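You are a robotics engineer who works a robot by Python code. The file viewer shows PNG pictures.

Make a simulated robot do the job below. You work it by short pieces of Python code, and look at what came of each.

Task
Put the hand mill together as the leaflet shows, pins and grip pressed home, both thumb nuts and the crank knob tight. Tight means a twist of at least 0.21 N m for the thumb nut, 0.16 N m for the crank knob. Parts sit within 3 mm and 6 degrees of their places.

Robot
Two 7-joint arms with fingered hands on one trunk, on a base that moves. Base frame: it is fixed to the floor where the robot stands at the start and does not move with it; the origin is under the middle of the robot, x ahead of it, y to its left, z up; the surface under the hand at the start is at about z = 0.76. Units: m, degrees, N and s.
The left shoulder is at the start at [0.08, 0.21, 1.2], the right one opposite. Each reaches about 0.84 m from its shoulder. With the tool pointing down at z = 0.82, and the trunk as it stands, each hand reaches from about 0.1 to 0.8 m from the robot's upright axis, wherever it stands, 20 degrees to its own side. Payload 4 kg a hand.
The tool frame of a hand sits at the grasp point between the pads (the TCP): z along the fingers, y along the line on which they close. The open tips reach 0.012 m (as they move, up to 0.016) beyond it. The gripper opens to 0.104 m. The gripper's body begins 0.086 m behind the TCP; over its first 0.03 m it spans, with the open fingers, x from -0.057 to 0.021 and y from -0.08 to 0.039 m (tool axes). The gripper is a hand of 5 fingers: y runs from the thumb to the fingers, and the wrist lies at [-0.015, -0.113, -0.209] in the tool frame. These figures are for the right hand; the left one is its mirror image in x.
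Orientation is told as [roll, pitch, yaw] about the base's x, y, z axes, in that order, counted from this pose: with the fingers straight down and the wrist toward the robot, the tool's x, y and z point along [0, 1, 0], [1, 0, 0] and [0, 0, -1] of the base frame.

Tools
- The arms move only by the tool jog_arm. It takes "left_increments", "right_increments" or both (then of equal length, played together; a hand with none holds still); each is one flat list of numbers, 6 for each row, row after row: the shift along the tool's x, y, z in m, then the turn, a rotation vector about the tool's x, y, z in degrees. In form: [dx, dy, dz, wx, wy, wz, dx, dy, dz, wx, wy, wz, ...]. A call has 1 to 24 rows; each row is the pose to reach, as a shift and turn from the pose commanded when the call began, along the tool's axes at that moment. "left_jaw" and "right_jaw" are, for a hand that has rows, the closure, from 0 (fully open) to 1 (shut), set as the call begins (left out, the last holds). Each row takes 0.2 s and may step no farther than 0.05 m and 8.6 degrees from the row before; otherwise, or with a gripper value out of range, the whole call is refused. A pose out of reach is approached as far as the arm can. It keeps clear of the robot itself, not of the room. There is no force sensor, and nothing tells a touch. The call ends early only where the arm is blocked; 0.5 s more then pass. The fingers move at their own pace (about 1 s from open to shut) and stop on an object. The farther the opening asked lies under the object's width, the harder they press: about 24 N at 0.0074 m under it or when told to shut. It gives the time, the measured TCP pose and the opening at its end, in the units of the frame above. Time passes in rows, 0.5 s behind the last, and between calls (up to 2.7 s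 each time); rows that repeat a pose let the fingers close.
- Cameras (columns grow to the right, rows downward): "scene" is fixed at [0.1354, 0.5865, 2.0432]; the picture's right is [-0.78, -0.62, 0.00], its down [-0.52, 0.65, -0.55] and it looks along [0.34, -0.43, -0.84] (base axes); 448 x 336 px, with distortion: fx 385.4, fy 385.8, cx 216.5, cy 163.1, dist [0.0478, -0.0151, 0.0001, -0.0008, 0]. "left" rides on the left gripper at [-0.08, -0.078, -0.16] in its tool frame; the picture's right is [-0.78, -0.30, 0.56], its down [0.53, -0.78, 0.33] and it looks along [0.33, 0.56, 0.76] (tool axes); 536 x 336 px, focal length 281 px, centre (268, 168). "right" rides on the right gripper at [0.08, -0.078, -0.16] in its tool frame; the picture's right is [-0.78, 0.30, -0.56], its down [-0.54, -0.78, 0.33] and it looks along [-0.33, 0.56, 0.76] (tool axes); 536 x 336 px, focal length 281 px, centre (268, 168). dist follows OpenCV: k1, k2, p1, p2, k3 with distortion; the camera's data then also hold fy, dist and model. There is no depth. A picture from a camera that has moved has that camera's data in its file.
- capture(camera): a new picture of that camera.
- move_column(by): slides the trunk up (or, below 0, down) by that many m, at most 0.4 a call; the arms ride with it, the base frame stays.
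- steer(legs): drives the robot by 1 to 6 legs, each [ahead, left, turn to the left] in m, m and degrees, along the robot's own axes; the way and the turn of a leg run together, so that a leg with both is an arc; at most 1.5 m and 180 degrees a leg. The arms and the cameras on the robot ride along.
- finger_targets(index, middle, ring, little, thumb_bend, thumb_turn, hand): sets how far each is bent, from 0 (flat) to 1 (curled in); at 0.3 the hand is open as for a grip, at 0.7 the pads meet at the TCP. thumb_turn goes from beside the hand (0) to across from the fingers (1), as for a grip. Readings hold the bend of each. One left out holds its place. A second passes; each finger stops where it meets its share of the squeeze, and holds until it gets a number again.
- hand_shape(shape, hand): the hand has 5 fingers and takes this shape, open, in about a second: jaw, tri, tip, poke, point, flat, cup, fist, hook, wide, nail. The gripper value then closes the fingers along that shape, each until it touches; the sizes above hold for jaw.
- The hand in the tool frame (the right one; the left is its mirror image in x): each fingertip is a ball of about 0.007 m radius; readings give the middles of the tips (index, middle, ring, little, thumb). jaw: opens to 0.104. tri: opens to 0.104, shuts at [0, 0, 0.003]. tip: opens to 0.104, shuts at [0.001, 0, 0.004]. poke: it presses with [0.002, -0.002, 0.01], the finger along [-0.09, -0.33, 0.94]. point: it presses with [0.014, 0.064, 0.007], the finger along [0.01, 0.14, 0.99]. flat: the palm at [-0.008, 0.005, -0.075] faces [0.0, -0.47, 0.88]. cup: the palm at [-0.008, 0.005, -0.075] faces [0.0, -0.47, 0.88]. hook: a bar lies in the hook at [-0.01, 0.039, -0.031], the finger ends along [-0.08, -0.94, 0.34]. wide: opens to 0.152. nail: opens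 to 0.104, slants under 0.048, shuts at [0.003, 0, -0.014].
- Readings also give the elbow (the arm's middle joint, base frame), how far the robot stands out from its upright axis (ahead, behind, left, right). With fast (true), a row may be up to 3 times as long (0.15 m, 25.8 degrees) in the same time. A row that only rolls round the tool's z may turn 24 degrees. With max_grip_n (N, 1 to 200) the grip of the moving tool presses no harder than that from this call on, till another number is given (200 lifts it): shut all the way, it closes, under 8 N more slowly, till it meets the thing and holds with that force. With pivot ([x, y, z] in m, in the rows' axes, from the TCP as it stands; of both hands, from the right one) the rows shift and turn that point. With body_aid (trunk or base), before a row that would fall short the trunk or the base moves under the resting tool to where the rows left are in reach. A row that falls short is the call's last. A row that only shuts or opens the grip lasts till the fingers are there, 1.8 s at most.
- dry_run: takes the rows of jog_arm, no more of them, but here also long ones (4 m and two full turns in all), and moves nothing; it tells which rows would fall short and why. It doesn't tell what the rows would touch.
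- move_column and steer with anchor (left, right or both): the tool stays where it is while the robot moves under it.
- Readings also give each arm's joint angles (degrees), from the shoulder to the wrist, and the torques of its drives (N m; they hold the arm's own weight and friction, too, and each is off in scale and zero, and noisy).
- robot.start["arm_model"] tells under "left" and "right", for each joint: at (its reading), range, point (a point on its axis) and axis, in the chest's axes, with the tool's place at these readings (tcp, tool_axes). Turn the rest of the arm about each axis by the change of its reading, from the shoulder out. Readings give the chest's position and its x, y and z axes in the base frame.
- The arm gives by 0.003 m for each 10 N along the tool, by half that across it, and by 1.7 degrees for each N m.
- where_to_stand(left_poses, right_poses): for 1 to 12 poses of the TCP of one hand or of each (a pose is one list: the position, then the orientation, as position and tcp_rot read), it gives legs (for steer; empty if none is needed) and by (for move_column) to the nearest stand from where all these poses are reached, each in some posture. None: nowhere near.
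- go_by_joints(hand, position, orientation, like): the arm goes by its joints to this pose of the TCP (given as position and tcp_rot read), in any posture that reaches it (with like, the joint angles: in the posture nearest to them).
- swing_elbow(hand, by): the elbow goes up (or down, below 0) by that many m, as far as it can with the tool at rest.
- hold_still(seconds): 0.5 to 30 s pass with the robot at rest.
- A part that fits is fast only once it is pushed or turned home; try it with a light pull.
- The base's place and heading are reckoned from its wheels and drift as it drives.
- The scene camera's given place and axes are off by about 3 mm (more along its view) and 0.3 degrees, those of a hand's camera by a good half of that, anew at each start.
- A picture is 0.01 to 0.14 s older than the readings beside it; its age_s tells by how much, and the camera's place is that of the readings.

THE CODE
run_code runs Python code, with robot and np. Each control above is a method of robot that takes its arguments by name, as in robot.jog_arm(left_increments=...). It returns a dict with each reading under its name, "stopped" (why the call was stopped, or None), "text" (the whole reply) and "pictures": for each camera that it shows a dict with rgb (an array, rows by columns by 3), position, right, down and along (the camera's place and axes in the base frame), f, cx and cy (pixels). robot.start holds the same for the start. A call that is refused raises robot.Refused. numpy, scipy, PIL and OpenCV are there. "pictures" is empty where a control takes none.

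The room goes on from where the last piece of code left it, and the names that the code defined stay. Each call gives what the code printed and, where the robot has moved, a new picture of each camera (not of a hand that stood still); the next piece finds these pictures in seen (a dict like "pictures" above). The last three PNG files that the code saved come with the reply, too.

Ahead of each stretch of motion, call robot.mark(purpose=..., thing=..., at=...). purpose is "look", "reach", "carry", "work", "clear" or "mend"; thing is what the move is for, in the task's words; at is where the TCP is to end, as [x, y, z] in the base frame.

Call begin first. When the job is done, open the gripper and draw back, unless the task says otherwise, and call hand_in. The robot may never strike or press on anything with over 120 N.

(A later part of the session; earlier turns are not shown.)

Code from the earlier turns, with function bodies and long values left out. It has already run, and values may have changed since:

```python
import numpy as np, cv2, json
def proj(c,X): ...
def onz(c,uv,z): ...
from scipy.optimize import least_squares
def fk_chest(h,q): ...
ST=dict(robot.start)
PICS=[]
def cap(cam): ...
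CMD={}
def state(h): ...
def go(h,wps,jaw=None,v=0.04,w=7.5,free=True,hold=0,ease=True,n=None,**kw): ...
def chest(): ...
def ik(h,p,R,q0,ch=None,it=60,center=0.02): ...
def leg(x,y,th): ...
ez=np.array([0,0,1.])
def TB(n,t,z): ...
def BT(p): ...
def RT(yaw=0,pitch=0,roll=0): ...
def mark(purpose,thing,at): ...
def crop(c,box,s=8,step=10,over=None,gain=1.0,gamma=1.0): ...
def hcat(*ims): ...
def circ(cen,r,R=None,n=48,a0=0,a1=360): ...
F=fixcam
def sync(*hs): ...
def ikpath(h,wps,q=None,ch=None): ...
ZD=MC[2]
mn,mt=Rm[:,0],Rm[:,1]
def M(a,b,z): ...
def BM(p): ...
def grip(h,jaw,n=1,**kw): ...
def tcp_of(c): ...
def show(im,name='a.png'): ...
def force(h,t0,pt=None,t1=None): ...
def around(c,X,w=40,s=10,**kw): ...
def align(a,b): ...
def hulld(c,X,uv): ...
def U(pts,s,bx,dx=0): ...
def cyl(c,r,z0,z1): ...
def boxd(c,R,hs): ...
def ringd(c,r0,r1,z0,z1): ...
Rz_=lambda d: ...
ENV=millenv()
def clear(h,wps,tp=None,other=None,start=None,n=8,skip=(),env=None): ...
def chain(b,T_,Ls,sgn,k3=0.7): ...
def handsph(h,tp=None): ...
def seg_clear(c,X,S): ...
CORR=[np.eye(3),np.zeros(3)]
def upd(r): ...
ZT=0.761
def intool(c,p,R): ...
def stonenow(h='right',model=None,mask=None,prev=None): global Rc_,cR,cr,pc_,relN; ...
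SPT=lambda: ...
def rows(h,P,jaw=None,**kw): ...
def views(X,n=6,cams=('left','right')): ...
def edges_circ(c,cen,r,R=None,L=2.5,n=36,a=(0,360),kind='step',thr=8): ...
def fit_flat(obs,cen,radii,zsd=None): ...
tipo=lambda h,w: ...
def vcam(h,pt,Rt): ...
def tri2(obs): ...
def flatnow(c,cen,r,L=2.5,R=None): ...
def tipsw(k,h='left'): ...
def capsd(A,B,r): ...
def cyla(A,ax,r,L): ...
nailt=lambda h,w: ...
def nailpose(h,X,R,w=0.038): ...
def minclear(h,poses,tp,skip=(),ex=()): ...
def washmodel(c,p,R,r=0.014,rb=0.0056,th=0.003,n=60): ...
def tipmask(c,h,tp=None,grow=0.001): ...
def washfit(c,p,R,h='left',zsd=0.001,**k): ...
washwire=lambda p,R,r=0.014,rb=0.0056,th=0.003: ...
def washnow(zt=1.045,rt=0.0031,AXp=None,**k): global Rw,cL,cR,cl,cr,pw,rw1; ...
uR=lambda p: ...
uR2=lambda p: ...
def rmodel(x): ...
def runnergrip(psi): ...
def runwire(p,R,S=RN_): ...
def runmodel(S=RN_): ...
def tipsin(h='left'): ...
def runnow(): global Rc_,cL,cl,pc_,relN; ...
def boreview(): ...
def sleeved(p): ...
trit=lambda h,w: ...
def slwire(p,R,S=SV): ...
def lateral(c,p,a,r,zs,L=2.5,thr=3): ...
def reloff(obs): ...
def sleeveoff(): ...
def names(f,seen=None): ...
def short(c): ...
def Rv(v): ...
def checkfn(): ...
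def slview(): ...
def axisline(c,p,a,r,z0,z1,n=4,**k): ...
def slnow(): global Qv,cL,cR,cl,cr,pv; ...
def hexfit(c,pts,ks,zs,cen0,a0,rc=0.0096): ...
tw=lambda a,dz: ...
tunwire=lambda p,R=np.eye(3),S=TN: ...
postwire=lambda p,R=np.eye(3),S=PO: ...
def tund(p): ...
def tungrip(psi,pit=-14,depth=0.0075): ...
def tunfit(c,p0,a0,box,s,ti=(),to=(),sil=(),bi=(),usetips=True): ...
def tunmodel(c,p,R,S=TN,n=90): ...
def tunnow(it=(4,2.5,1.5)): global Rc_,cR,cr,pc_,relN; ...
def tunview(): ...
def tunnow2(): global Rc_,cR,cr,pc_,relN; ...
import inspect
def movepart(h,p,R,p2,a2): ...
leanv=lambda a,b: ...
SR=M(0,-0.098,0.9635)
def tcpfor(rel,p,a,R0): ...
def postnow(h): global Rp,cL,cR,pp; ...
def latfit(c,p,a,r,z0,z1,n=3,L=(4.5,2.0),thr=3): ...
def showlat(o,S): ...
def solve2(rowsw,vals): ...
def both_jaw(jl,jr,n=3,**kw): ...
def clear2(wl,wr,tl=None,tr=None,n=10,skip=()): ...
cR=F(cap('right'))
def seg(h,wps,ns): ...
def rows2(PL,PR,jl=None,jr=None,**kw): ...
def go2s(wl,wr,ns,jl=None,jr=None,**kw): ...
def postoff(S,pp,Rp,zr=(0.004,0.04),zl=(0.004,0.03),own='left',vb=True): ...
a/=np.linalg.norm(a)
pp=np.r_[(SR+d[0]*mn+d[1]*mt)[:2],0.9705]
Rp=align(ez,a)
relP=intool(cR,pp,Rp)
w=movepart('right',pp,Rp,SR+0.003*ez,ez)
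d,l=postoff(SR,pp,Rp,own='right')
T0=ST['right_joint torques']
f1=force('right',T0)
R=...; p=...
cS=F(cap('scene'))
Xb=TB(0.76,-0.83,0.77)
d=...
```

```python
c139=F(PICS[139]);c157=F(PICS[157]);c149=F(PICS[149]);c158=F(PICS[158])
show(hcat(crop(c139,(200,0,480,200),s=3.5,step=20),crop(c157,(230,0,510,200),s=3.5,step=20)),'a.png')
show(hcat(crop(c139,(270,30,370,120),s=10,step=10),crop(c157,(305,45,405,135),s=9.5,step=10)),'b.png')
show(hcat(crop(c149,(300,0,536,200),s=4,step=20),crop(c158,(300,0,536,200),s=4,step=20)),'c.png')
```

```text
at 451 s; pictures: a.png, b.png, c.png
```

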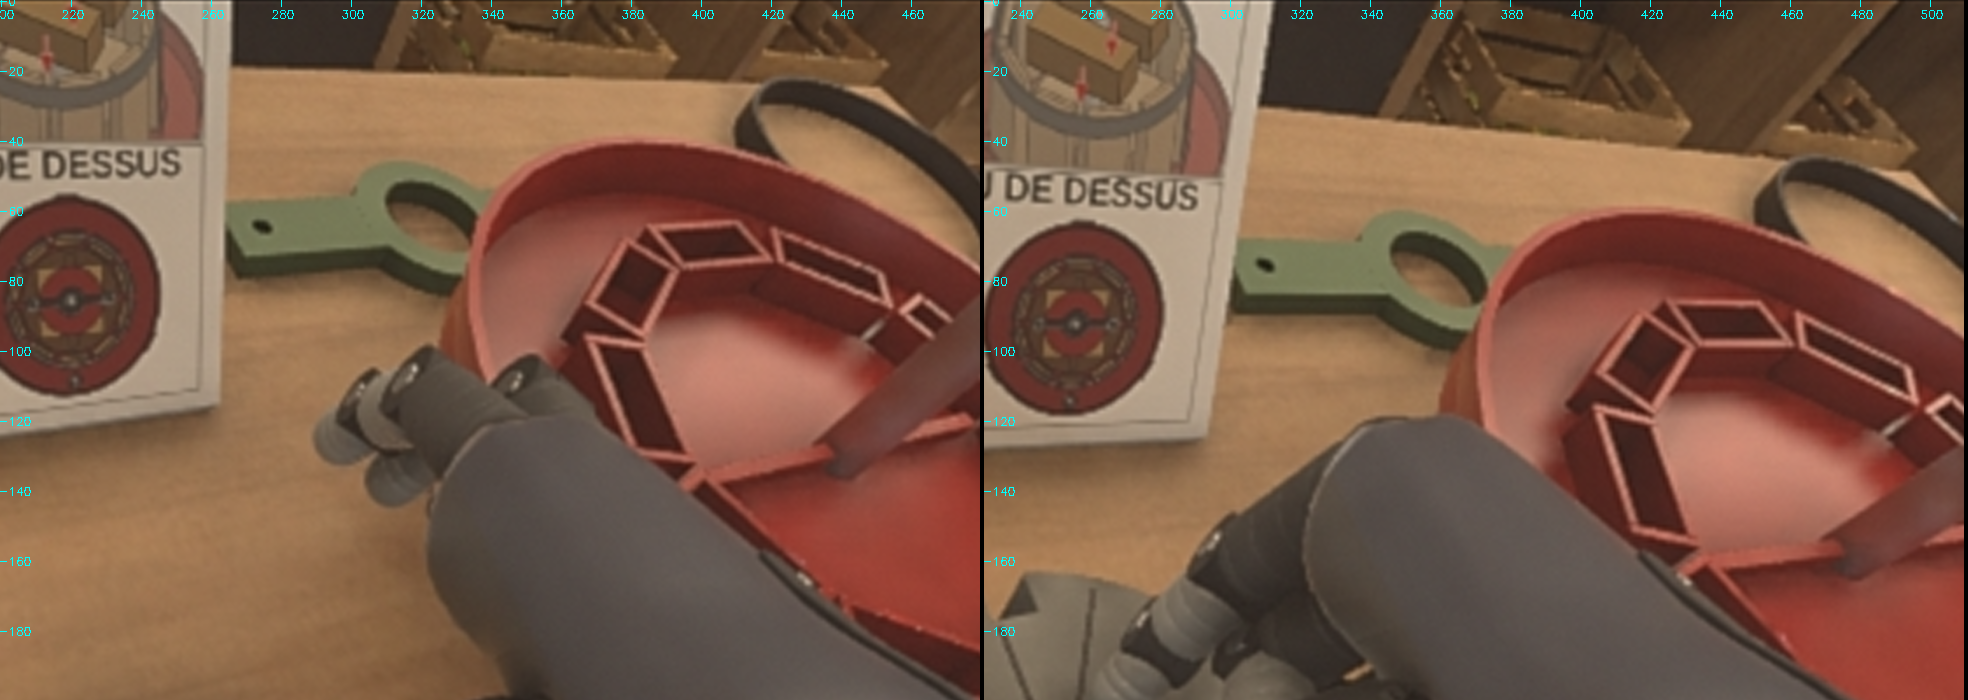

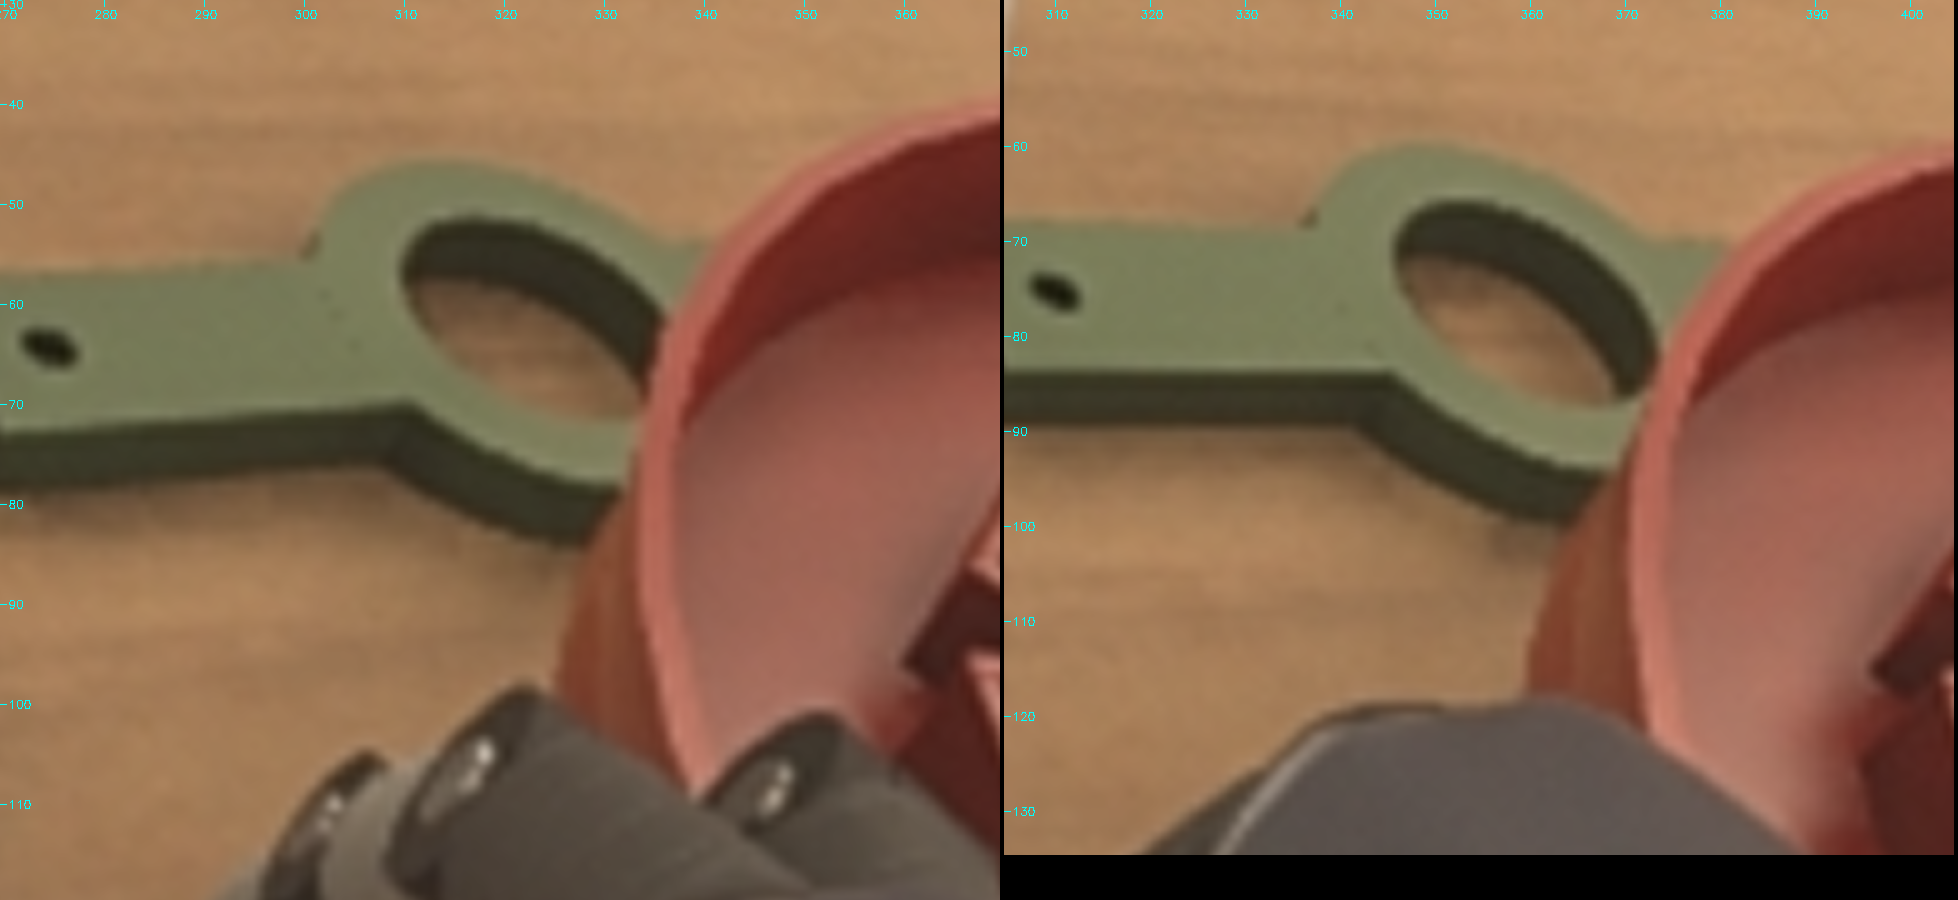

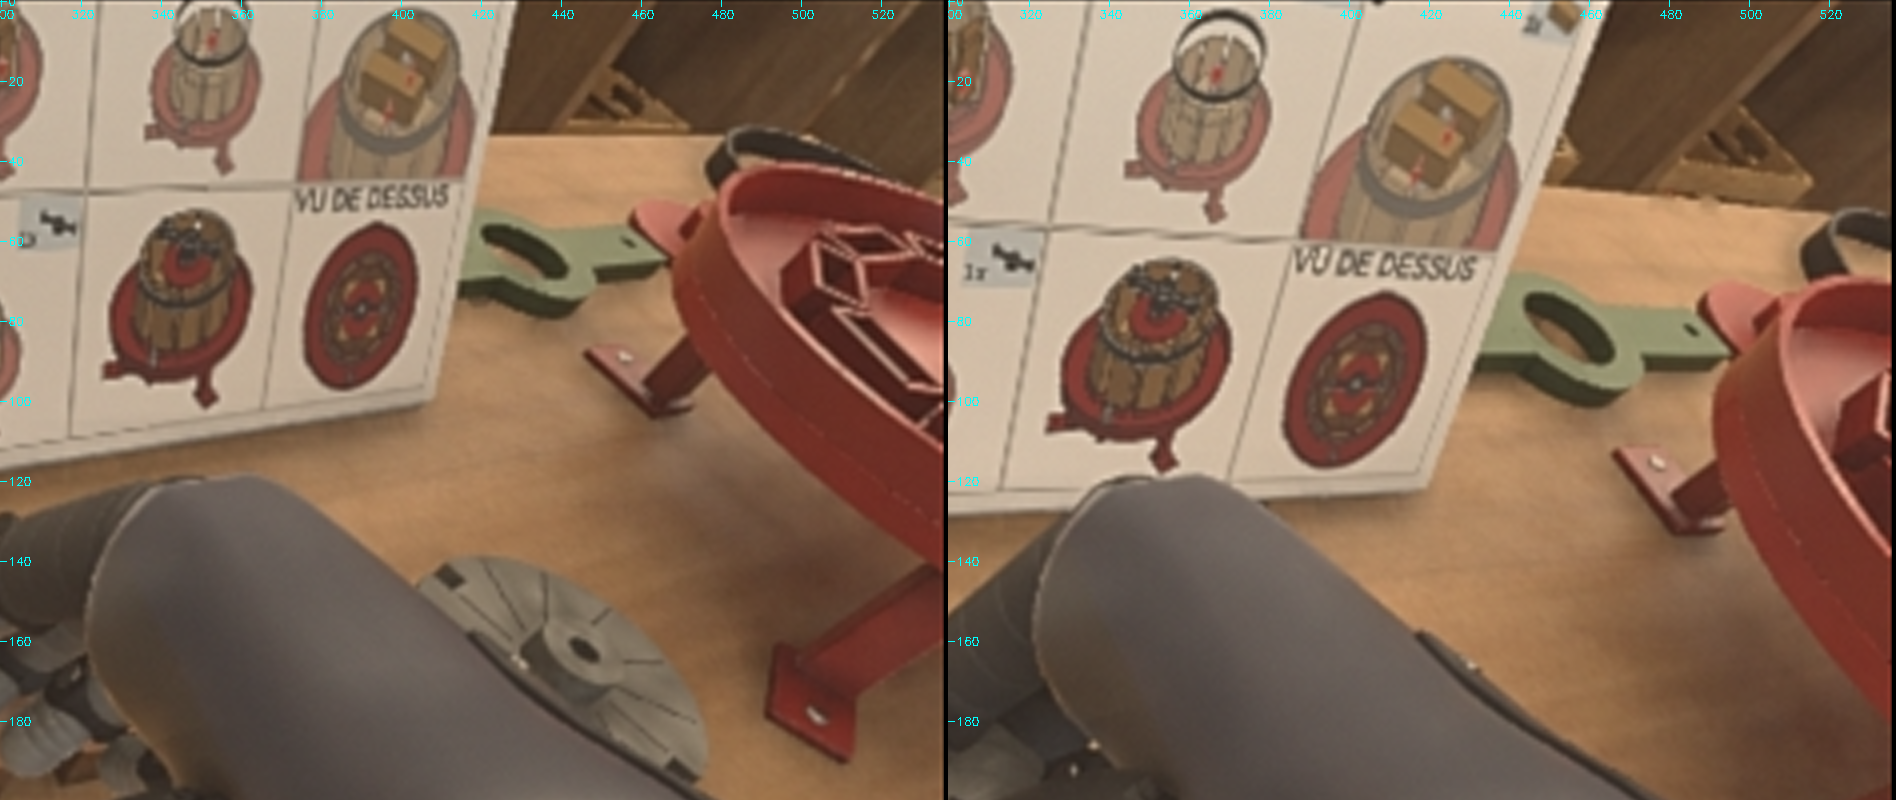

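```python
b1=(270,30,370,120);b2=(305,45,405,135);b3=(300,0,536,200);bs=(270,0,448,150)
hl=[(c139,U([(50,347)],10,b1)[0]),(c157,U([(1056,291)],9.5,b2,1004)[0])]
hr=[(c149,U([(629,243)],4,b3)[0]),(c158,U([(1692,330)],4,b3,948)[0]),(cS,U([(1182,385)],9,bs)[0])]
for z in (0.771,0.773,0.775):
    print(z,[BT(onz(c,uv,z)).round(4)[:2] for c,uv in hl],[BT(onz(c,uv,z)).round(4)[:2] for c,uv in hr])
A=U([(412,403),(385,466)],10,b1);print([BT(onz(c139,A[1],ZT))]);X=onz(c139,A[1],ZT)
for z in (0.771,0.773,0.775): print(z,proj(c139,np.r_[X[:2],z][None]),A[0])
zb=0.773
for nm,pts in dict(inn=[(402,270),(425,228),(480,217),(560,235),(630,275),(660,310),(430,330),(500,385),(580,418),(630,420)],out=[(322,215),(360,175),(430,159),(520,172),(600,205),(650,240),(450,428),(520,465),(600,482)],near=[(0,432),(200,418),(400,403)],far=[(0,276),(150,268),(300,260)]).items():
    P=np.array([BT(onz(c139,uv,zb)) for uv in U(pts,10,b1)])
    if nm in('inn','out'):
        s=least_squares(lambda x:np.hypot(P[:,0]-x[0],P[:,1]-x[1])-x[2],[0.76,-0.83,0.03]);print(nm,s.x.round(4),np.abs(s.fun).max().round(4))
    else: print(nm,P.round(4))
b0=(200,0,480,200)
print('left end',[BT(onz(c139,uv,zb)).round(4) for uv in U([(226,205),(240,251)],3.5,b0)])
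# leaflet
print('leaflet foot',BT(onz(c139,U([(218,408)],3.5,b0)[0],ZT)),BT(onz(c149,U([(432,402)],4,b3)[0],ZT)),BT(onz(cS,U([(950,688)],9,bs)[0],ZT)))
e0=onz(cS,U([(950,688)],9,bs)[0],ZT)
for z in (1.0,1.03,1.06,1.09): print(z,BT(onz(cS,U([(917,68)],9,bs)[0],z)).round(3),BT(onz(cS,U([(195,397)],9,bs)[0],z)).round(3))
print('stand',BT(onz(cS,U([(62,775)],9,bs)[0],ZT)))
# press rim
rs=U([(1137,530),(1165,440),(1240,382),(1350,358),(1450,365),(1170,630),(1260,700),(1400,755),(1550,775)],9,bs);r1=U([(470,280),(490,195),(560,152),(640,140),(740,152),(850,192),(940,245),(478,350)],3.5,b0)
def f(x): 
    Cc=circ(TB(x[0],x[1],x[2]),x[3],n=120);return np.r_[hulld(cS,Cc,rs),hulld(c139,Cc,r1)]
s=least_squares(f,[0.55,-0.85,0.88,0.15]);print('pan',s.x.round(4),np.abs(s.fun).max());PAN=s.x
for z in (1.0,1.05,1.1,1.15): print(z,BT(onz(cS,U([(1585,345)],9,bs)[0],z)).round(3))
print('red disc',BT(onz(cS,U([(1310,308)],9,bs)[0],0.79)),BT(onz(cS,U([(1205,335)],9,bs)[0],0.768)))
```

```text
0.771 [array([ 0.7767, -0.7561]), array([ 0.7787, -0.7562])] [array([ 0.7827, -0.9523]), array([ 0.7847, -0.9566]), array([ 0.7832, -0.9555])]
0.773 [array([ 0.7744, -0.7544]), array([ 0.7764, -0.7545])] [array([ 0.78  , -0.9467]), array([ 0.7824, -0.9516]), array([ 0.7818, -0.9531])]
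0.775 [array([ 0.772 , -0.7527]), array([ 0.774 , -0.7528])] [array([ 0.7774, -0.9412]), array([ 0.78  , -0.9466]), array([ 0.7805, -0.9506])]
[array([ 0.7567, -0.8141,  0.761 ])]
0.771 [[310.3841  71.3193]] [310.75  69.85]
0.773 [[310.8608  70.3327]] [310.75  69.85]
0.775 [[311.3409  69.3392]] [310.75  69.85]
inn [ 0.7776 -0.8525  0.0259] 0.001
out [ 0.7774 -0.8508  0.0414] 0.0009
near [[ 0.7561 -0.7379  0.773 ]
 [ 0.7569 -0.7737  0.773 ]
 [ 0.758  -0.8122  0.773 ]]
far [[ 0.7912 -0.7527  0.773 ]
 [ 0.7923 -0.7807  0.773 ]
 [ 0.7933 -0.8104  0.773 ]]
left end [array([ 0.7891, -0.7423,  0.773 ]), array([ 0.7592, -0.7369,  0.773 ])]
leaflet foot [ 0.6847 -0.6996  0.761 ] [ 0.6869 -0.7031  0.761 ] [ 0.682  -0.7013  0.761 ]
1.0 [ 0.858 -0.733  1.   ] [ 0.847 -0.299  1.   ]
1.03 [ 0.831 -0.694  1.03 ] [ 0.82  -0.274  1.03 ]
1.06 [ 0.803 -0.656  1.06 ] [ 0.793 -0.248  1.06 ]
1.09 [ 0.776 -0.618  1.09 ] [ 0.767 -0.222  1.09 ]
stand [ 0.8649 -0.2781  0.761 ]
pan [ 0.5607 -0.8584  0.8666  0.1444] 1.7727866811223407
1.0 [ 0.555 -0.844  1.   ]
1.05 [ 0.524 -0.775  1.05 ]
1.1 [ 0.494 -0.706  1.1  ]
1.15 [ 0.463 -0.637  1.15 ]
red disc [ 0.7801 -1.035   0.79  ] [ 0.8086 -0.9992  0.768 ]
at 451 s; pictures: none, as the robot has not moved
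```

```python
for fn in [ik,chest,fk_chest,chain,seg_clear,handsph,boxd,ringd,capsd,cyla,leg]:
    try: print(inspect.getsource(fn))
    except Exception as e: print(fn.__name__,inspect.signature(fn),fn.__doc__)
S=handsph('right',trit('right',0.085));print(np.c_[np.arange(len(S)),S*1000].round(0).astype(int))
print(BT(np.array([*ST['robot x, y, heading'][:2],0])))
```

```text
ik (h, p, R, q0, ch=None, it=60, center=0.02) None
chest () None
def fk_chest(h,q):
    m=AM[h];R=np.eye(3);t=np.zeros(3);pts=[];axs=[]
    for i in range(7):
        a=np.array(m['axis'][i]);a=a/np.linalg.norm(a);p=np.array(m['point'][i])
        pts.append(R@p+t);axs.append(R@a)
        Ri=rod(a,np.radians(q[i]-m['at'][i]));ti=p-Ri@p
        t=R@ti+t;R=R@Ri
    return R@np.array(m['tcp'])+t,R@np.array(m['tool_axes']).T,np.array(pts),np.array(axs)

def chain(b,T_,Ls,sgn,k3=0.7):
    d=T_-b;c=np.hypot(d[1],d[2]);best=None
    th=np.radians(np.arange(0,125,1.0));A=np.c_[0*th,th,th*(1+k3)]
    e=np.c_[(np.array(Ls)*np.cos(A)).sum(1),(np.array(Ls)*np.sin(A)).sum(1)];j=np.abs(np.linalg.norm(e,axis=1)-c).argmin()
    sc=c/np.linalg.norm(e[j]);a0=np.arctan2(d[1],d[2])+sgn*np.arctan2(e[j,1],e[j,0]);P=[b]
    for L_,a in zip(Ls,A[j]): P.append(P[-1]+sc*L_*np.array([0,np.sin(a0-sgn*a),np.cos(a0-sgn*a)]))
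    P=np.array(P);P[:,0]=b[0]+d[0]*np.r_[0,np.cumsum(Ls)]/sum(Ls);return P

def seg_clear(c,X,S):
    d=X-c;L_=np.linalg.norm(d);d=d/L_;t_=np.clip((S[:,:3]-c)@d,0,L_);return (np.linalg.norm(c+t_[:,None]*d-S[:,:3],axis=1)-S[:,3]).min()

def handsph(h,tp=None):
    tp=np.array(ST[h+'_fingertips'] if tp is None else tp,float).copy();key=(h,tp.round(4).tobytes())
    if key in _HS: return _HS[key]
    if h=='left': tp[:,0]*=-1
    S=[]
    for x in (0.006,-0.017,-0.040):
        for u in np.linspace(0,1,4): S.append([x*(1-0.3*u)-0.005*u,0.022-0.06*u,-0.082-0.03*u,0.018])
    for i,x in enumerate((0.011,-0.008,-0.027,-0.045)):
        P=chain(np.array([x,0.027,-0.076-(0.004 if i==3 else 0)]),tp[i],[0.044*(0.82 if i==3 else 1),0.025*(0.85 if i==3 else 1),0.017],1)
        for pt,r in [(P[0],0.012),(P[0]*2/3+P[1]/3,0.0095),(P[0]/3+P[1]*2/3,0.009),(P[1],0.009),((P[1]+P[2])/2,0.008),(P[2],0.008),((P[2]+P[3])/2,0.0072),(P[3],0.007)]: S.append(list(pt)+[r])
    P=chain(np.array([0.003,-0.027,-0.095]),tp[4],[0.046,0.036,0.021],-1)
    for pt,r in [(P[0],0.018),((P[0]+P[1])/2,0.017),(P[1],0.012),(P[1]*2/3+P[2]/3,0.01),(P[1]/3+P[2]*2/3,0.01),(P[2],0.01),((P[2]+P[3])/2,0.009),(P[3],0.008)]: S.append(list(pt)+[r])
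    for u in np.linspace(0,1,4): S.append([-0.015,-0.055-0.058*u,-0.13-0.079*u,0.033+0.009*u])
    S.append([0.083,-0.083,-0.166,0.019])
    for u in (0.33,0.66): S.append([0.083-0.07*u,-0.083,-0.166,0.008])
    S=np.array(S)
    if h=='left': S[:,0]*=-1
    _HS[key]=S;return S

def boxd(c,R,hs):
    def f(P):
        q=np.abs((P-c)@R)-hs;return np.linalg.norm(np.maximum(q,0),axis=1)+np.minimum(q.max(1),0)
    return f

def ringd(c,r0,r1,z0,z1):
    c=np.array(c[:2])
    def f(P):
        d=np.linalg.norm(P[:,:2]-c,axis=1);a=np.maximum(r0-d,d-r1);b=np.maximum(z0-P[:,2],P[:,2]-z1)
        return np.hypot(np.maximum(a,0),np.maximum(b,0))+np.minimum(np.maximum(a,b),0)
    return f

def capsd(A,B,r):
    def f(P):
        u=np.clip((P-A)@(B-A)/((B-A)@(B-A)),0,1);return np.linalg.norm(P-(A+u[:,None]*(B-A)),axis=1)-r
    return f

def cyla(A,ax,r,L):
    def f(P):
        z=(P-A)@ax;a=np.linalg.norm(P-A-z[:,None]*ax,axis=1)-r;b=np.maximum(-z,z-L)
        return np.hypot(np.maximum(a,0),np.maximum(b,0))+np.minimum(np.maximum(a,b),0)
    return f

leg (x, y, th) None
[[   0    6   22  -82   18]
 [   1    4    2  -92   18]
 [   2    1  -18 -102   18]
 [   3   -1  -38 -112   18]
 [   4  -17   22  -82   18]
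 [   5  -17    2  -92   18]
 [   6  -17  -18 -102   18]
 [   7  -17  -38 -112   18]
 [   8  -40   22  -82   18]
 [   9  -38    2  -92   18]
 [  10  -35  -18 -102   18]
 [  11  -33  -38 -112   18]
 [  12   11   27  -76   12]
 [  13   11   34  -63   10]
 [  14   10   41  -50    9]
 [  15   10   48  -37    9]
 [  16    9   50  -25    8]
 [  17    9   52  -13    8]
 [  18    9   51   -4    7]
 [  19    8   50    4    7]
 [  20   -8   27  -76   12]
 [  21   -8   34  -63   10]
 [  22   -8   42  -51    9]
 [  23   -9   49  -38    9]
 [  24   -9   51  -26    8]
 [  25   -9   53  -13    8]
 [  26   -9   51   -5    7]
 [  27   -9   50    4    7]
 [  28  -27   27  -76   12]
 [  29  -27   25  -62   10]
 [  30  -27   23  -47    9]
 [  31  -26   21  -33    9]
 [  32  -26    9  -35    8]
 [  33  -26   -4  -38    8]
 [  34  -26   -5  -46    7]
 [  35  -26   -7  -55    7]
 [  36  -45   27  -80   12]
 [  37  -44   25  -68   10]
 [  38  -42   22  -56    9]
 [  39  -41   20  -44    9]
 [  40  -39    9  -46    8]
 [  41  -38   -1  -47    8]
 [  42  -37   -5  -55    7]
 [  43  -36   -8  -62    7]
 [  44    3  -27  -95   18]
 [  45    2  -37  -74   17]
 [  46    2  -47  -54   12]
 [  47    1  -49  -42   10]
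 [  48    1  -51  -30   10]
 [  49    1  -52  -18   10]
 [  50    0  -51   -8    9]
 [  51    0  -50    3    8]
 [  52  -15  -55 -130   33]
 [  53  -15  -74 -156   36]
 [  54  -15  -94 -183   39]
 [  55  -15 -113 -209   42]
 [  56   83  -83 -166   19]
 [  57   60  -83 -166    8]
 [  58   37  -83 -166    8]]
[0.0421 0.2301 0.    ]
at 451 s; pictures: none, as the robot has not moved
```

```python
BRp=dict(ro=0.0414,ri=0.026,hw=0.0175,hl=0.113,th=0.0128,rh=0.0048,s=0.098)
pB=TB(0.778,-0.852,ZT)
e1=TB(0.684,-0.701,ZT);e2=TB(0.836,-0.70,1.025);Ul=(e2-e1)/np.linalg.norm(e2-e1);Tt=TB(0,1,0)-TB(0,0,0);Nl=np.cross(Tt,Ul)
ENV2=dict(pan=ringd(TB(*PAN[:2],0),0.0,PAN[3]+0.002,0.825,PAN[2]),pspindle=cyl(TB(*PAN[:2],0),0.008,0.85,1.0),leaf2=boxd((e1+e2)/2+0.215*Tt,np.c_[Nl,Tt,Ul],np.array([0.003,0.215,0.153])),rdisc=cyl(TB(0.78,-1.03,0),0.05,ZT,0.79))
cp,cRm=chest();print(BT(cp))
def armcl(h,q,ch,env):
    p,R,P_,A_=fk_chest(h,q);P=P_@ch[1].T+ch[0];el=P[3];wr=P[5];X=np.array([el*(1-u)+wr*u for u in np.linspace(0,1,12)])
    return {k:(f(X)-0.045).min() for k,f in env.items()},el
far=(np.array([0,0,5.]),np.eye(3))
for yw in (-40,-30,-20,0,20,30,40):
    g=(pB+0.0135*ez,RT(yw,2));print(yw,end=' ');clear('right',[g],start=(g[0]+0.12*ez,g[1]),tp=trit('right',0.098),other=far,env=ENV2)
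q0=np.array([29.7,82.6,-80.9,88,52.5,-75.7,53.4])
r_=ik('right',*g,q0);print(r_)
```

```text
[0.0448 0.2341 1.2112]
-40 right {'pan': (14, np.float64(1.0), 11), 'leaf2': (21, np.float64(1.0), 56)}
-30 right {'pan': (12, np.float64(1.0), 52)}
-20 right {'pan': (11, np.float64(1.0), 52)}
0 right {'pan': (6, np.float64(0.25), 51)}
20 right {'pan': (10, np.float64(0.25), 51)}
30 right {'pan': (15, np.float64(0.5), 49)}
40 right {'pan': (21, np.float64(0.5), 49)}
(array([  55.3984,   70.8137,  -17.0668,    2.5   ,   66.1831,  -21.8024,
       -123.8049]), np.float64(353.6951222533823), np.float64(58.66655505169053), array([[ 0.1213, -0.0206,  1.2811],
       [ 0.1214, -0.0205,  1.2111],
       [ 0.142 , -0.103 ,  1.1814],
       [ 0.1828, -0.2906,  1.0943],
       [ 0.2132, -0.3833,  1.0848],
       [ 0.2631, -0.5721,  1.0257],
       [ 0.2968, -0.6225,  0.9907]]))
at 451 s; pictures: none, as the robot has not moved
```

```python
for yw in (-25,25,35):
  for st in (-0.45,-0.55,-0.65,-0.75,-0.85):
    for dz in (0,-0.08):
        ch=(TB(0.055,st,1.2112+dz),Rz_(-20.5));g=(pB+0.0135*ez,RT(yw,2));out=[]
        for q1 in ([20,60,-90,70,20,-60,50],[10,80,-60,60,50,-70,40],[10,30,-120,60,-20,-50,60]):
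            q,ep,ea,P_=ik('right',*g,np.array(q1,float),ch=ch,it=120)
            if ep<1.5:
                cl,el=armcl('right',q,ch,ENV2);out.append((q.round().astype(int).tolist(),BT(el).round(2).tolist(),{k:int(v*1000) for k,v in cl.items() if v<0.06}))
        print(yw,st,dz,round(ep),out[:2])
```

```text
-25 -0.45 0 6 []
-25 -0.45 -0.08 0 [([25, 71, -64, 19, 46, -47, 23], [0.38, -0.8, 1.03], {'pspindle': -6}), ([25, 71, -62, 19, 45, -48, 23], [0.38, -0.8, 1.03], {'pspindle': -5})]
-25 -0.55 0 0 [([13, 65, -67, 13, 40, -40, 38], [0.39, -0.84, 1.08], {'pspindle': -12}), ([13, 65, -66, 13, 39, -41, 38], [0.39, -0.84, 1.08], {'pspindle': -12})]
-25 -0.55 -0.08 0 [([22, 69, -69, 32, 39, -54, 42], [0.38, -0.88, 1.02], {'pspindle': -35}), ([21, 68, -66, 32, 36, -55, 41], [0.38, -0.88, 1.01], {'pspindle': -34})]
-25 -0.65 0 0 [([3, 65, -70, 15, 35, -45, 52], [0.4, -0.9, 1.08], {'pspindle': -22}), ([3, 65, -68, 15, 34, -45, 52], [0.4, -0.89, 1.08], {'pspindle': -23})]
-25 -0.65 -0.08 0 [([12, 69, -70, 33, 35, -59, 54], [0.4, -0.94, 1.02], {'pspindle': -38}), ([12, 68, -68, 33, 33, -59, 53], [0.4, -0.93, 1.01], {'pspindle': -38})]
-25 -0.75 0 3 []
-25 -0.75 -0.08 0 [([-3, 71, -70, 23, 34, -60, 61], [0.41, -0.96, 1.03], {'pspindle': -28}), ([-3, 71, -68, 23, 33, -60, 61], [0.41, -0.96, 1.03], {'pspindle': -28})]
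-25 -0.85 0 18 []
-25 -0.85 -0.08 6 []
25 -0.45 0 24 []
25 -0.45 -0.08 12 []
25 -0.55 0 9 []
25 -0.55 -0.08 0 [([19, 72, -45, 10, 68, -53, -47], [0.39, -0.86, 1.03], {'pspindle': -20}), ([19, 72, -44, 10, 67, -53, -47], [0.39, -0.86, 1.03], {'pspindle': -21})]
25 -0.65 0 2 []
25 -0.65 -0.08 0 [([16, 68, -55, 25, 65, -51, -26], [0.39, -0.95, 1.01], {'pspindle': 16}), ([15, 68, -53, 25, 63, -52, -26], [0.39, -0.95, 1.01], {'pspindle': 15})]
25 -0.75 0 2 []
25 -0.75 -0.08 0 [([6, 69, -59, 25, 61, -48, -13], [0.4, -1.01, 1.01], {'pspindle': 36}), ([6, 68, -57, 25, 59, -49, -13], [0.4, -1.0, 1.01], {'pspindle': 36})]
25 -0.85 0 11 []
25 -0.85 -0.08 0 [([-11, 73, -55, 10, 58, -44, -8], [0.41, -1.02, 1.03], {'pspindle': 44}), ([-11, 73, -54, 10, 57, -44, -8], [0.41, -1.02, 1.03], {'pspindle': 43})]
35 -0.45 0 30 []
35 -0.45 -0.08 18 []
35 -0.55 0 15 []
35 -0.55 -0.08 4 []
35 -0.65 0 7 []
35 -0.65 -0.08 0 [([12, 71, -47, 15, 69, -54, -46], [0.4, -0.93, 1.02], {'pspindle': 17}), ([12, 70, -46, 15, 68, -54, -46], [0.4, -0.93, 1.02], {'pspindle': 17})]
35 -0.75 0 6 []
35 -0.75 -0.08 0 [([3, 70, -51, 17, 66, -51, -33], [0.41, -0.99, 1.02], {'pspindle': 43}), ([3, 70, -50, 17, 65, -51, -33], [0.41, -0.99, 1.02], {'pspindle': 43})]
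35 -0.85 0 14 []
35 -0.85 -0.08 1 [([-13, 75, -47, 3, 63, -44, -29], [0.41, -1.01, 1.04], {'pspindle': 51}), ([-13, 75, -47, 3, 63, -44, -29], [0.41, -1.01, 1.04], {'pspindle': 51})]
at 451 s; pictures: none, as the robot has not moved
```

```python
ENV.pop('postR',None)
p,R=CMD['right'];r1=(p-0.025*ez,R);r2=(p-0.078*ez,R);r3=(p-0.0865*ez,R)
l1=(M(-0.125,0.06,0.985),RT(-5,-24));l2=(TB(0.46,0.40,1.03),RT(-5,-22));l3=(TB(0.45,0.42,1.04),RT(-5,-22))
clear2([l1,l2,l3],[r1,r2,r3],trit('left',0.04),np.array(ST['right_fingertips']),skip=('studR',));ikpath('left',[l1,l2,l3])
mark('carry','right post',r3[0])
r=go2s([l1,l2,l3],[r1,r2,r3],[3,4,2]);print(force('right',T0))
cR=F(cap('right'));pt,Rt=tcp_of(cR);pp,Rp=pt+Rt@relP[0],Rt@relP[1];print(BM(pp))
show(around(cR,pp+0.04*ez,w=55,s=8.5,over=postwire(M(0,-0.098,ZD)),gamma=0.7),'a.png')
```

```text
hands 83 0.9
left {}
right {'tun': (7, np.float64(3.0), 19), 'runner': (28, np.float64(3.0), 19)}
left [0.503  0.2993 0.985 ] [-52.   8.  23. 126. -23. -74.  16.] err 0.0 0.0 elbow [0.13 0.42 0.91]
left [0.46 0.4  1.03] [-37.  10.  34. 141.  -2. -91.  -6.] err 0.0 0.0 elbow [0.14 0.41 0.91]
left [0.45 0.42 1.04] [-29.  12.  34. 144.   4. -96. -10.] err 0.0 0.0 elbow [0.16 0.41 0.91]
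left T [0.4493 0.4206 1.0402] w 0.0387 err [-0.7  0.6  0.2] deg 0.3 stopped None t 453.2
right T [0.6297 0.1417 0.9212] w 0.0133 err [ 1.2 -1.6 -1.2] deg 0.2 stopped None t 453.2
(array([-0.4,  1.3, -0.8]), array([ 0.1,  0. ,  0.7, -0.9,  0.2,  0.1, -0.1]))
pic 283 right
[-0.     -0.0987  0.8539]
box (188, 171, 298, 281) s 8.5
at 453 s; pictures: scene, right, left, a.png
```

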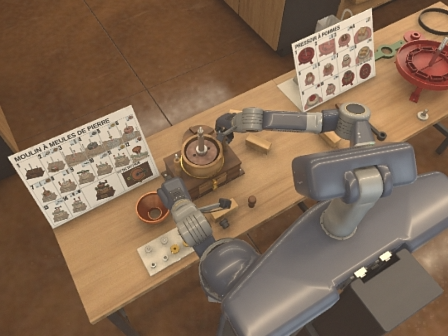

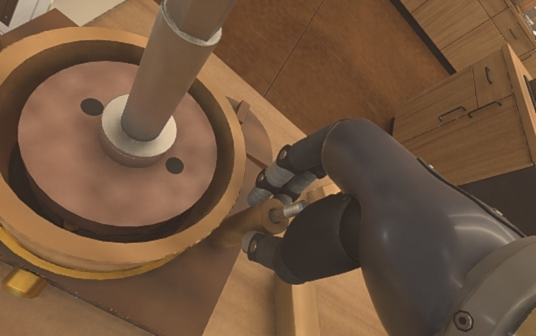

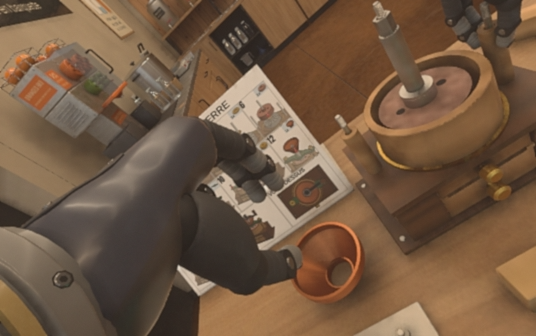

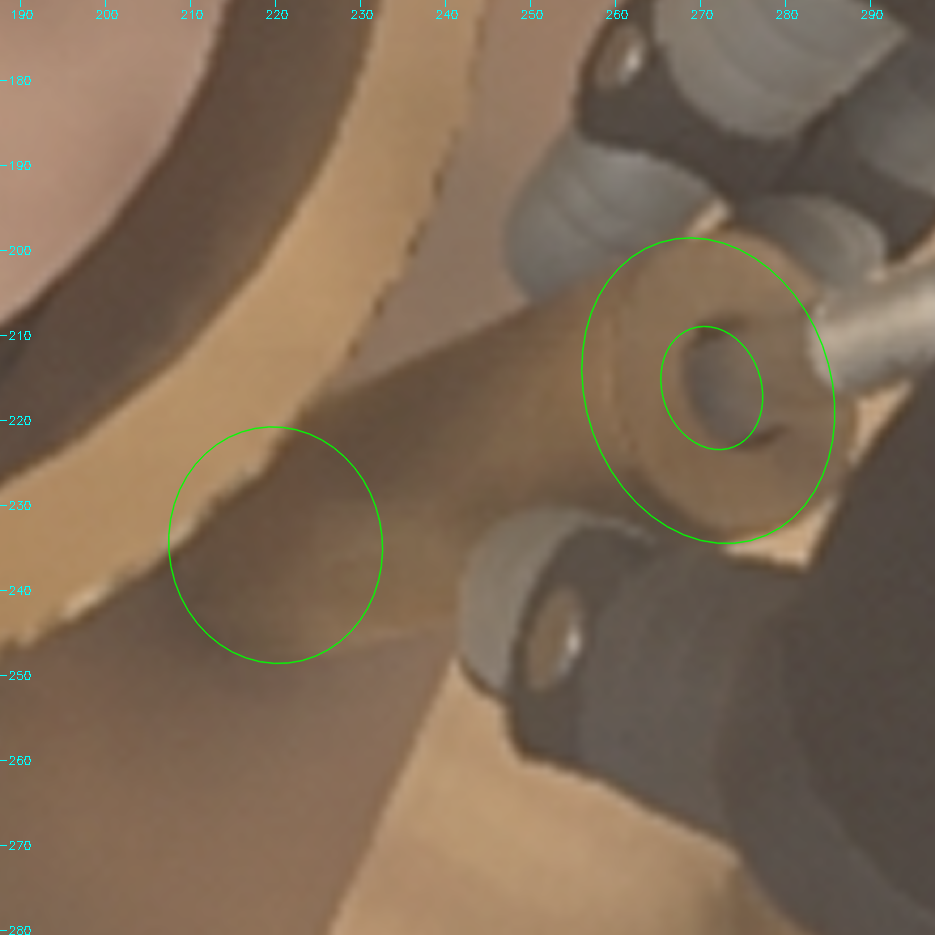

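```python
ENV['postR']=cyl(M(0,-0.098,0),0.012,ZD,ZD+0.078)
p,R=CMD['right'];r1=(p+0.06*ez,R);r2=(TB(0.645,0.125,1.03),RT(15,-6));r3=(TB(0.68,0.135,1.09),RT(27,-10))
clear('right',[r1,r2,r3],tp=trit('right',0.04));clear('right',[r2,r3],start=r1,tp=trit('right',0.098));ikpath('right',[r1,r2,r3])
mark('clear','right post',r1[0])
r=grip('right',0.62,1)
r=go('right',[r1+(0.02,)])
mark('reach','bridge',pB+0.0135*ez)
r=go('right',[r2+(0.03,),r3+(0.03,)],jaw=0.06)
cR=F(cap('right'));cS=F(cap('scene'));print(ST['stands out'],BT(np.array(ST['right_elbow'])),BT(np.array(ST['left_elbow'])))
```

```text
right {'postR': (9, np.float64(0.12), 27), 'tun': (12, np.float64(0.12), 19), 'studR': (14, np.float64(0.12), 33)}
right {}
right [0.6285 0.1433 0.9824] [ 29.  78. -82.  87.  48. -74.  53.] err 0.0 0.0 elbow [ 0.36 -0.14  1.15]
right [0.645 0.125 1.03 ] [ 35.  80. -76.  88.  54. -68.  38.] err 0.0 0.0 elbow [ 0.35 -0.16  1.15]
right [0.68  0.135 1.09 ] [ 32.  82. -66.  78.  64. -66.  16.] err 0.0 0.0 elbow [ 0.36 -0.15  1.16]
right grip w 0.0403 bend [0.55, 0.55, 0.95, 0.97, 0.53, 1.0] err [ 1.1 -1.1 -1.5] t 454.9
[[ 0.0085  0.026   0.0042]
 [-0.0097  0.0263  0.0036]
 [-0.0252 -0.0054 -0.0564]
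 [-0.0351 -0.0076 -0.0618]
 [ 0.0002 -0.028   0.0018]]
right T [0.6292 0.1443 0.9828] w 0.0405 err mm [0.7 1.  0.4] deg [0.1 0.  0.1] t 456.4
right T [0.6801 0.135  1.0894] w 0.0979 err mm [ 0.1  0.  -0.6] deg [-0.1 -0.   0.1] t 458.2
pic 284 right
pic 285 scene
[0.71, 0.27, 0.3, 0.467] [ 0.3579 -0.1582  1.1909] [0.1613 0.4019 0.9176]
at 458 s; pictures: scene, right
```

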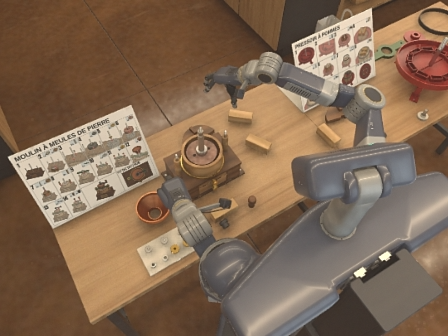

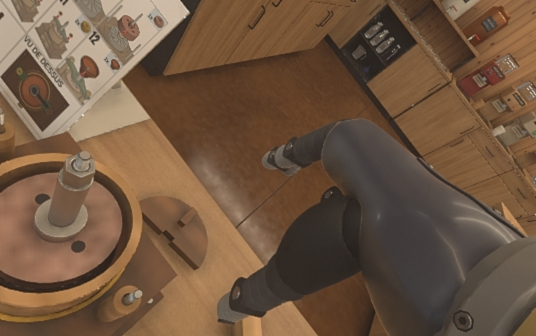

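```python
fp=lambda n,t,z:np.array([TB(n+a,t+b,z) for a,b in [(0.28,0.3),(0.28,-0.3),(-0.28,-0.3),(-0.28,0.3),(0.28,0.3)]])
show(crop(cS,(240,80,448,336),s=5,step=20,gamma=0.6,over=[fp(0.05,-0.75,0.0),(fp(0.05,-0.75,0.3),(255,0,0)),(fp(0.042,0.23,0.3),(0,0,255))]),'a.png')
for z in (0,0.1,0.3,0.7): print(z,BT(onz(cS,(434,125),z)).round(2),BT(onz(cS,(447,133),z)).round(2))
```

```text
0 [ 0.59 -1.48  0.  ] [ 0.5 -1.5  0. ]
0.1 [ 0.56 -1.38  0.1 ] [ 0.48 -1.4   0.1 ]
0.3 [ 0.49 -1.18  0.3 ] [ 0.42 -1.2   0.3 ]
0.7 [ 0.36 -0.77  0.7 ] [ 0.3  -0.78  0.7 ]
at 458 s; pictures: a.png
```

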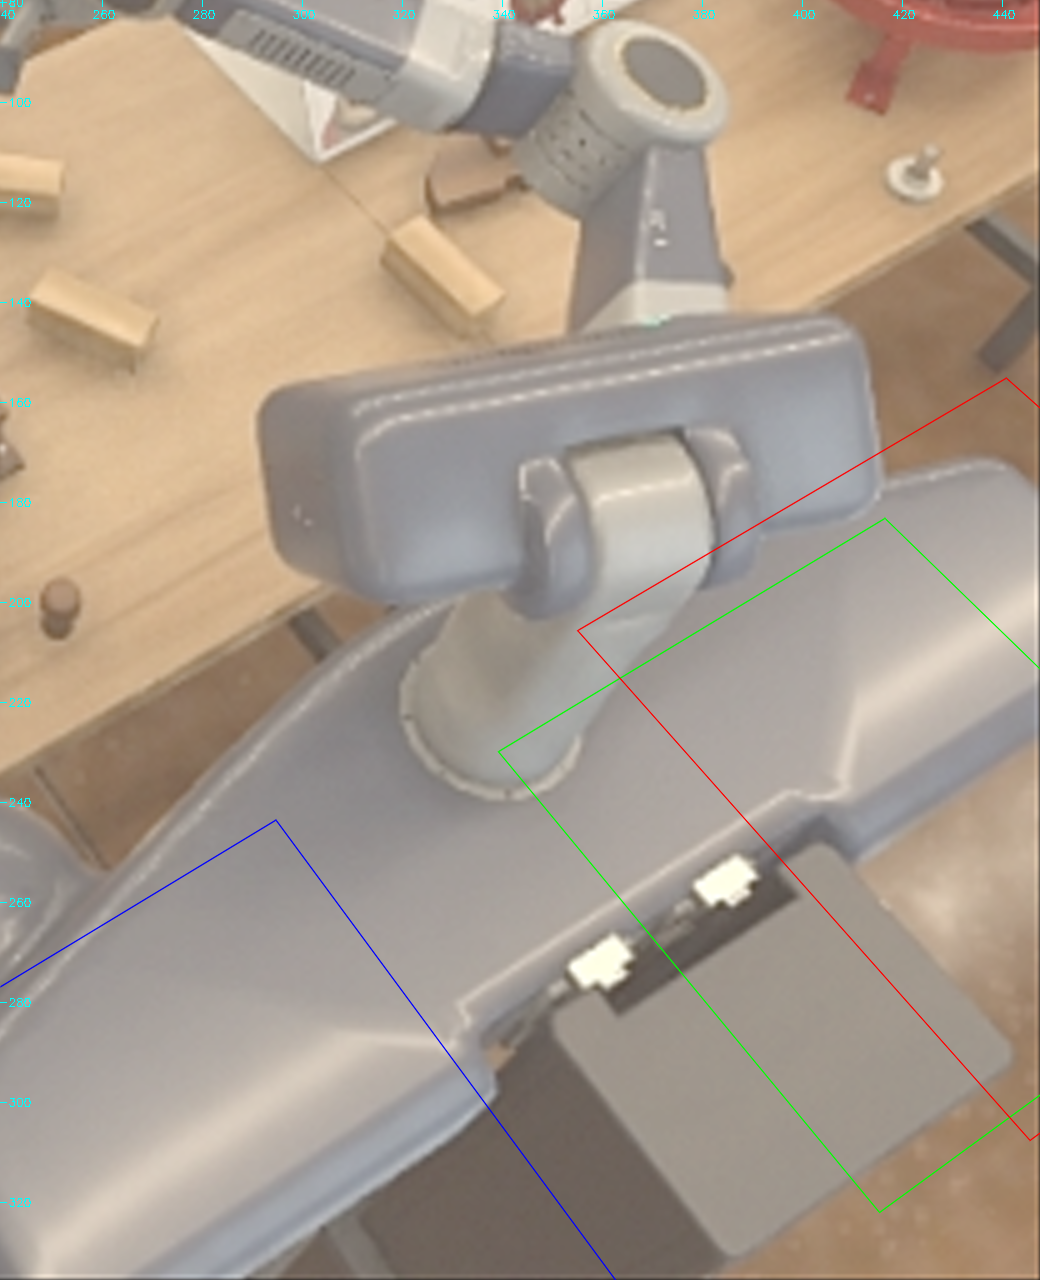

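```python
print(CORR)
tg=TB(0.045,-0.74,0);lg=leg(tg[0],tg[1],-20.5);print(lg)
mark('reach','bridge',pB+0.0135*ez)
r=upd(robot.steer(legs=[lg]));sync();print(r['stopped'],BT(np.array([*ST['robot x, y, heading'][:2],0])),ST['robot x, y, heading'][2],ST['t'])
state('right');print(BT(CMD['right'][0]))
cR=F(cap('right'));cL=F(cap('left'));cS=F(cap('scene'))
def brwire(p,R,S=BRp,top=True):
    """R: x across, y along, z up; p: middle of the underside"""
    z=S['th'] if top else 0;o=p+z*R[:,2];y0=np.sqrt(S['ro']**2-S['hw']**2);out=[circ(o,S['ri'],R)]
    a0=np.arcsin(y0/S['ro']);A=np.linspace(-a0,a0,24);half=np.r_[np.c_[S['ro']*np.cos(A),S['ro']*np.sin(A)],[[S['hw'],S['hl']],[-S['hw'],S['hl']]]]
    P=np.r_[half,-half,half[:1]];out.append(o+P@R[:,:2].T)
    for s in (1,-1): out.append(circ(o+s*S['s']*R[:,1],S['rh'],R))
    return out
RB=Rz_(-20.5+1.6)
show(hcat(crop(cR,(0,0,536,336),s=1.8,step=50,over=brwire(pB,RB)+[circ(TB(*PAN[:3]),PAN[3])]),crop(cL,(0,0,536,336),s=1.8,step=50,over=brwire(pB,RB)+[circ(TB(*PAN[:3]),PAN[3])])),'a.png')
```

```text
[array([[1., 0., 0.],
       [0., 1., 0.],
       [0., 0., 1.]]), array([0., 0., 0.])]
[0.00461413550542961, -0.9701025782411498, 0.1999999999999993]
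None [ 0.0523 -0.7313  0.    ] -19.8 463.5
right t 463.5 pos [ 0.3608 -1.0174  1.0893] rpy [-0.2, -10.0, np.float64(7.1)] w 0.0979 q [33.8, 87.1, -72.6, 78.9, 69.6, -61.3, 18.2] bend [0.34, 0.32, 0.95, 0.96, 0.33, 0.97]
[ 0.6943 -0.8266  1.0893]
pic 286 right
pic 287 left
pic 288 scene
at 463 s; pictures: scene, right, left, a.png
```

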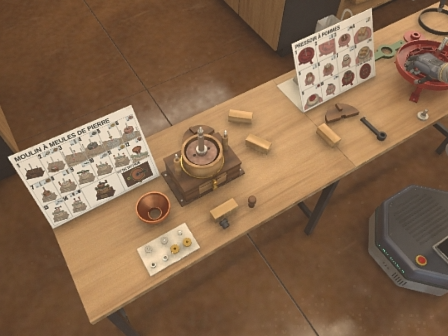

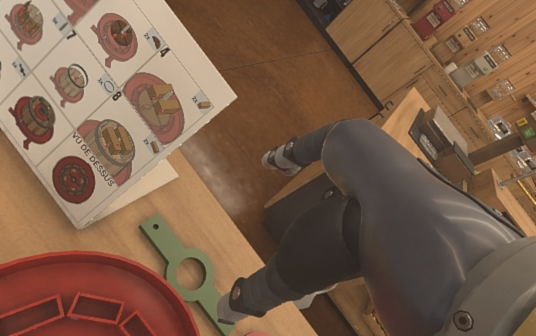

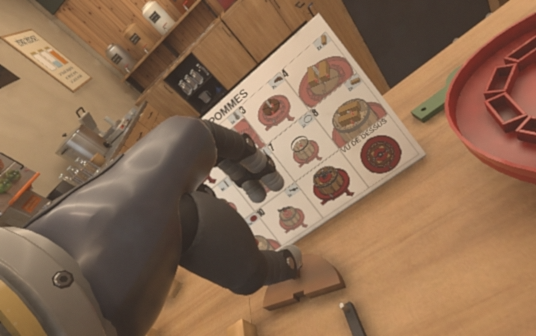

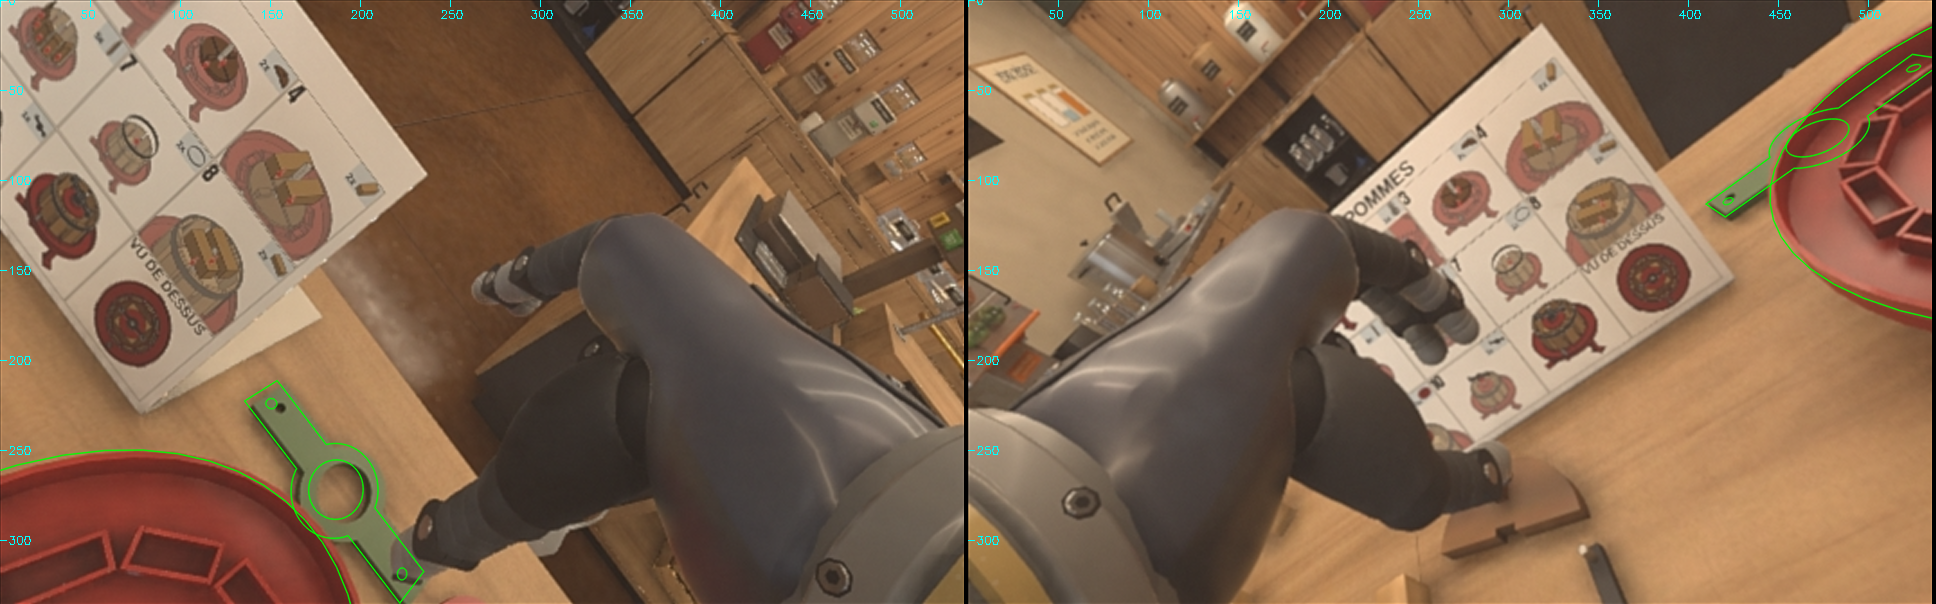

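```python
bx=(120,200,250,336);show(crop(cR,bx,s=9,step=10,gamma=0.8),'a.png')
show(crop(cR,(0,180,260,336),s=6,step=20,gamma=0.8),'b.png')
show(crop(cS,(120,90,400,290),s=6,step=20),'c.png')
```

```text
at 463 s; pictures: a.png, b.png, c.png
```

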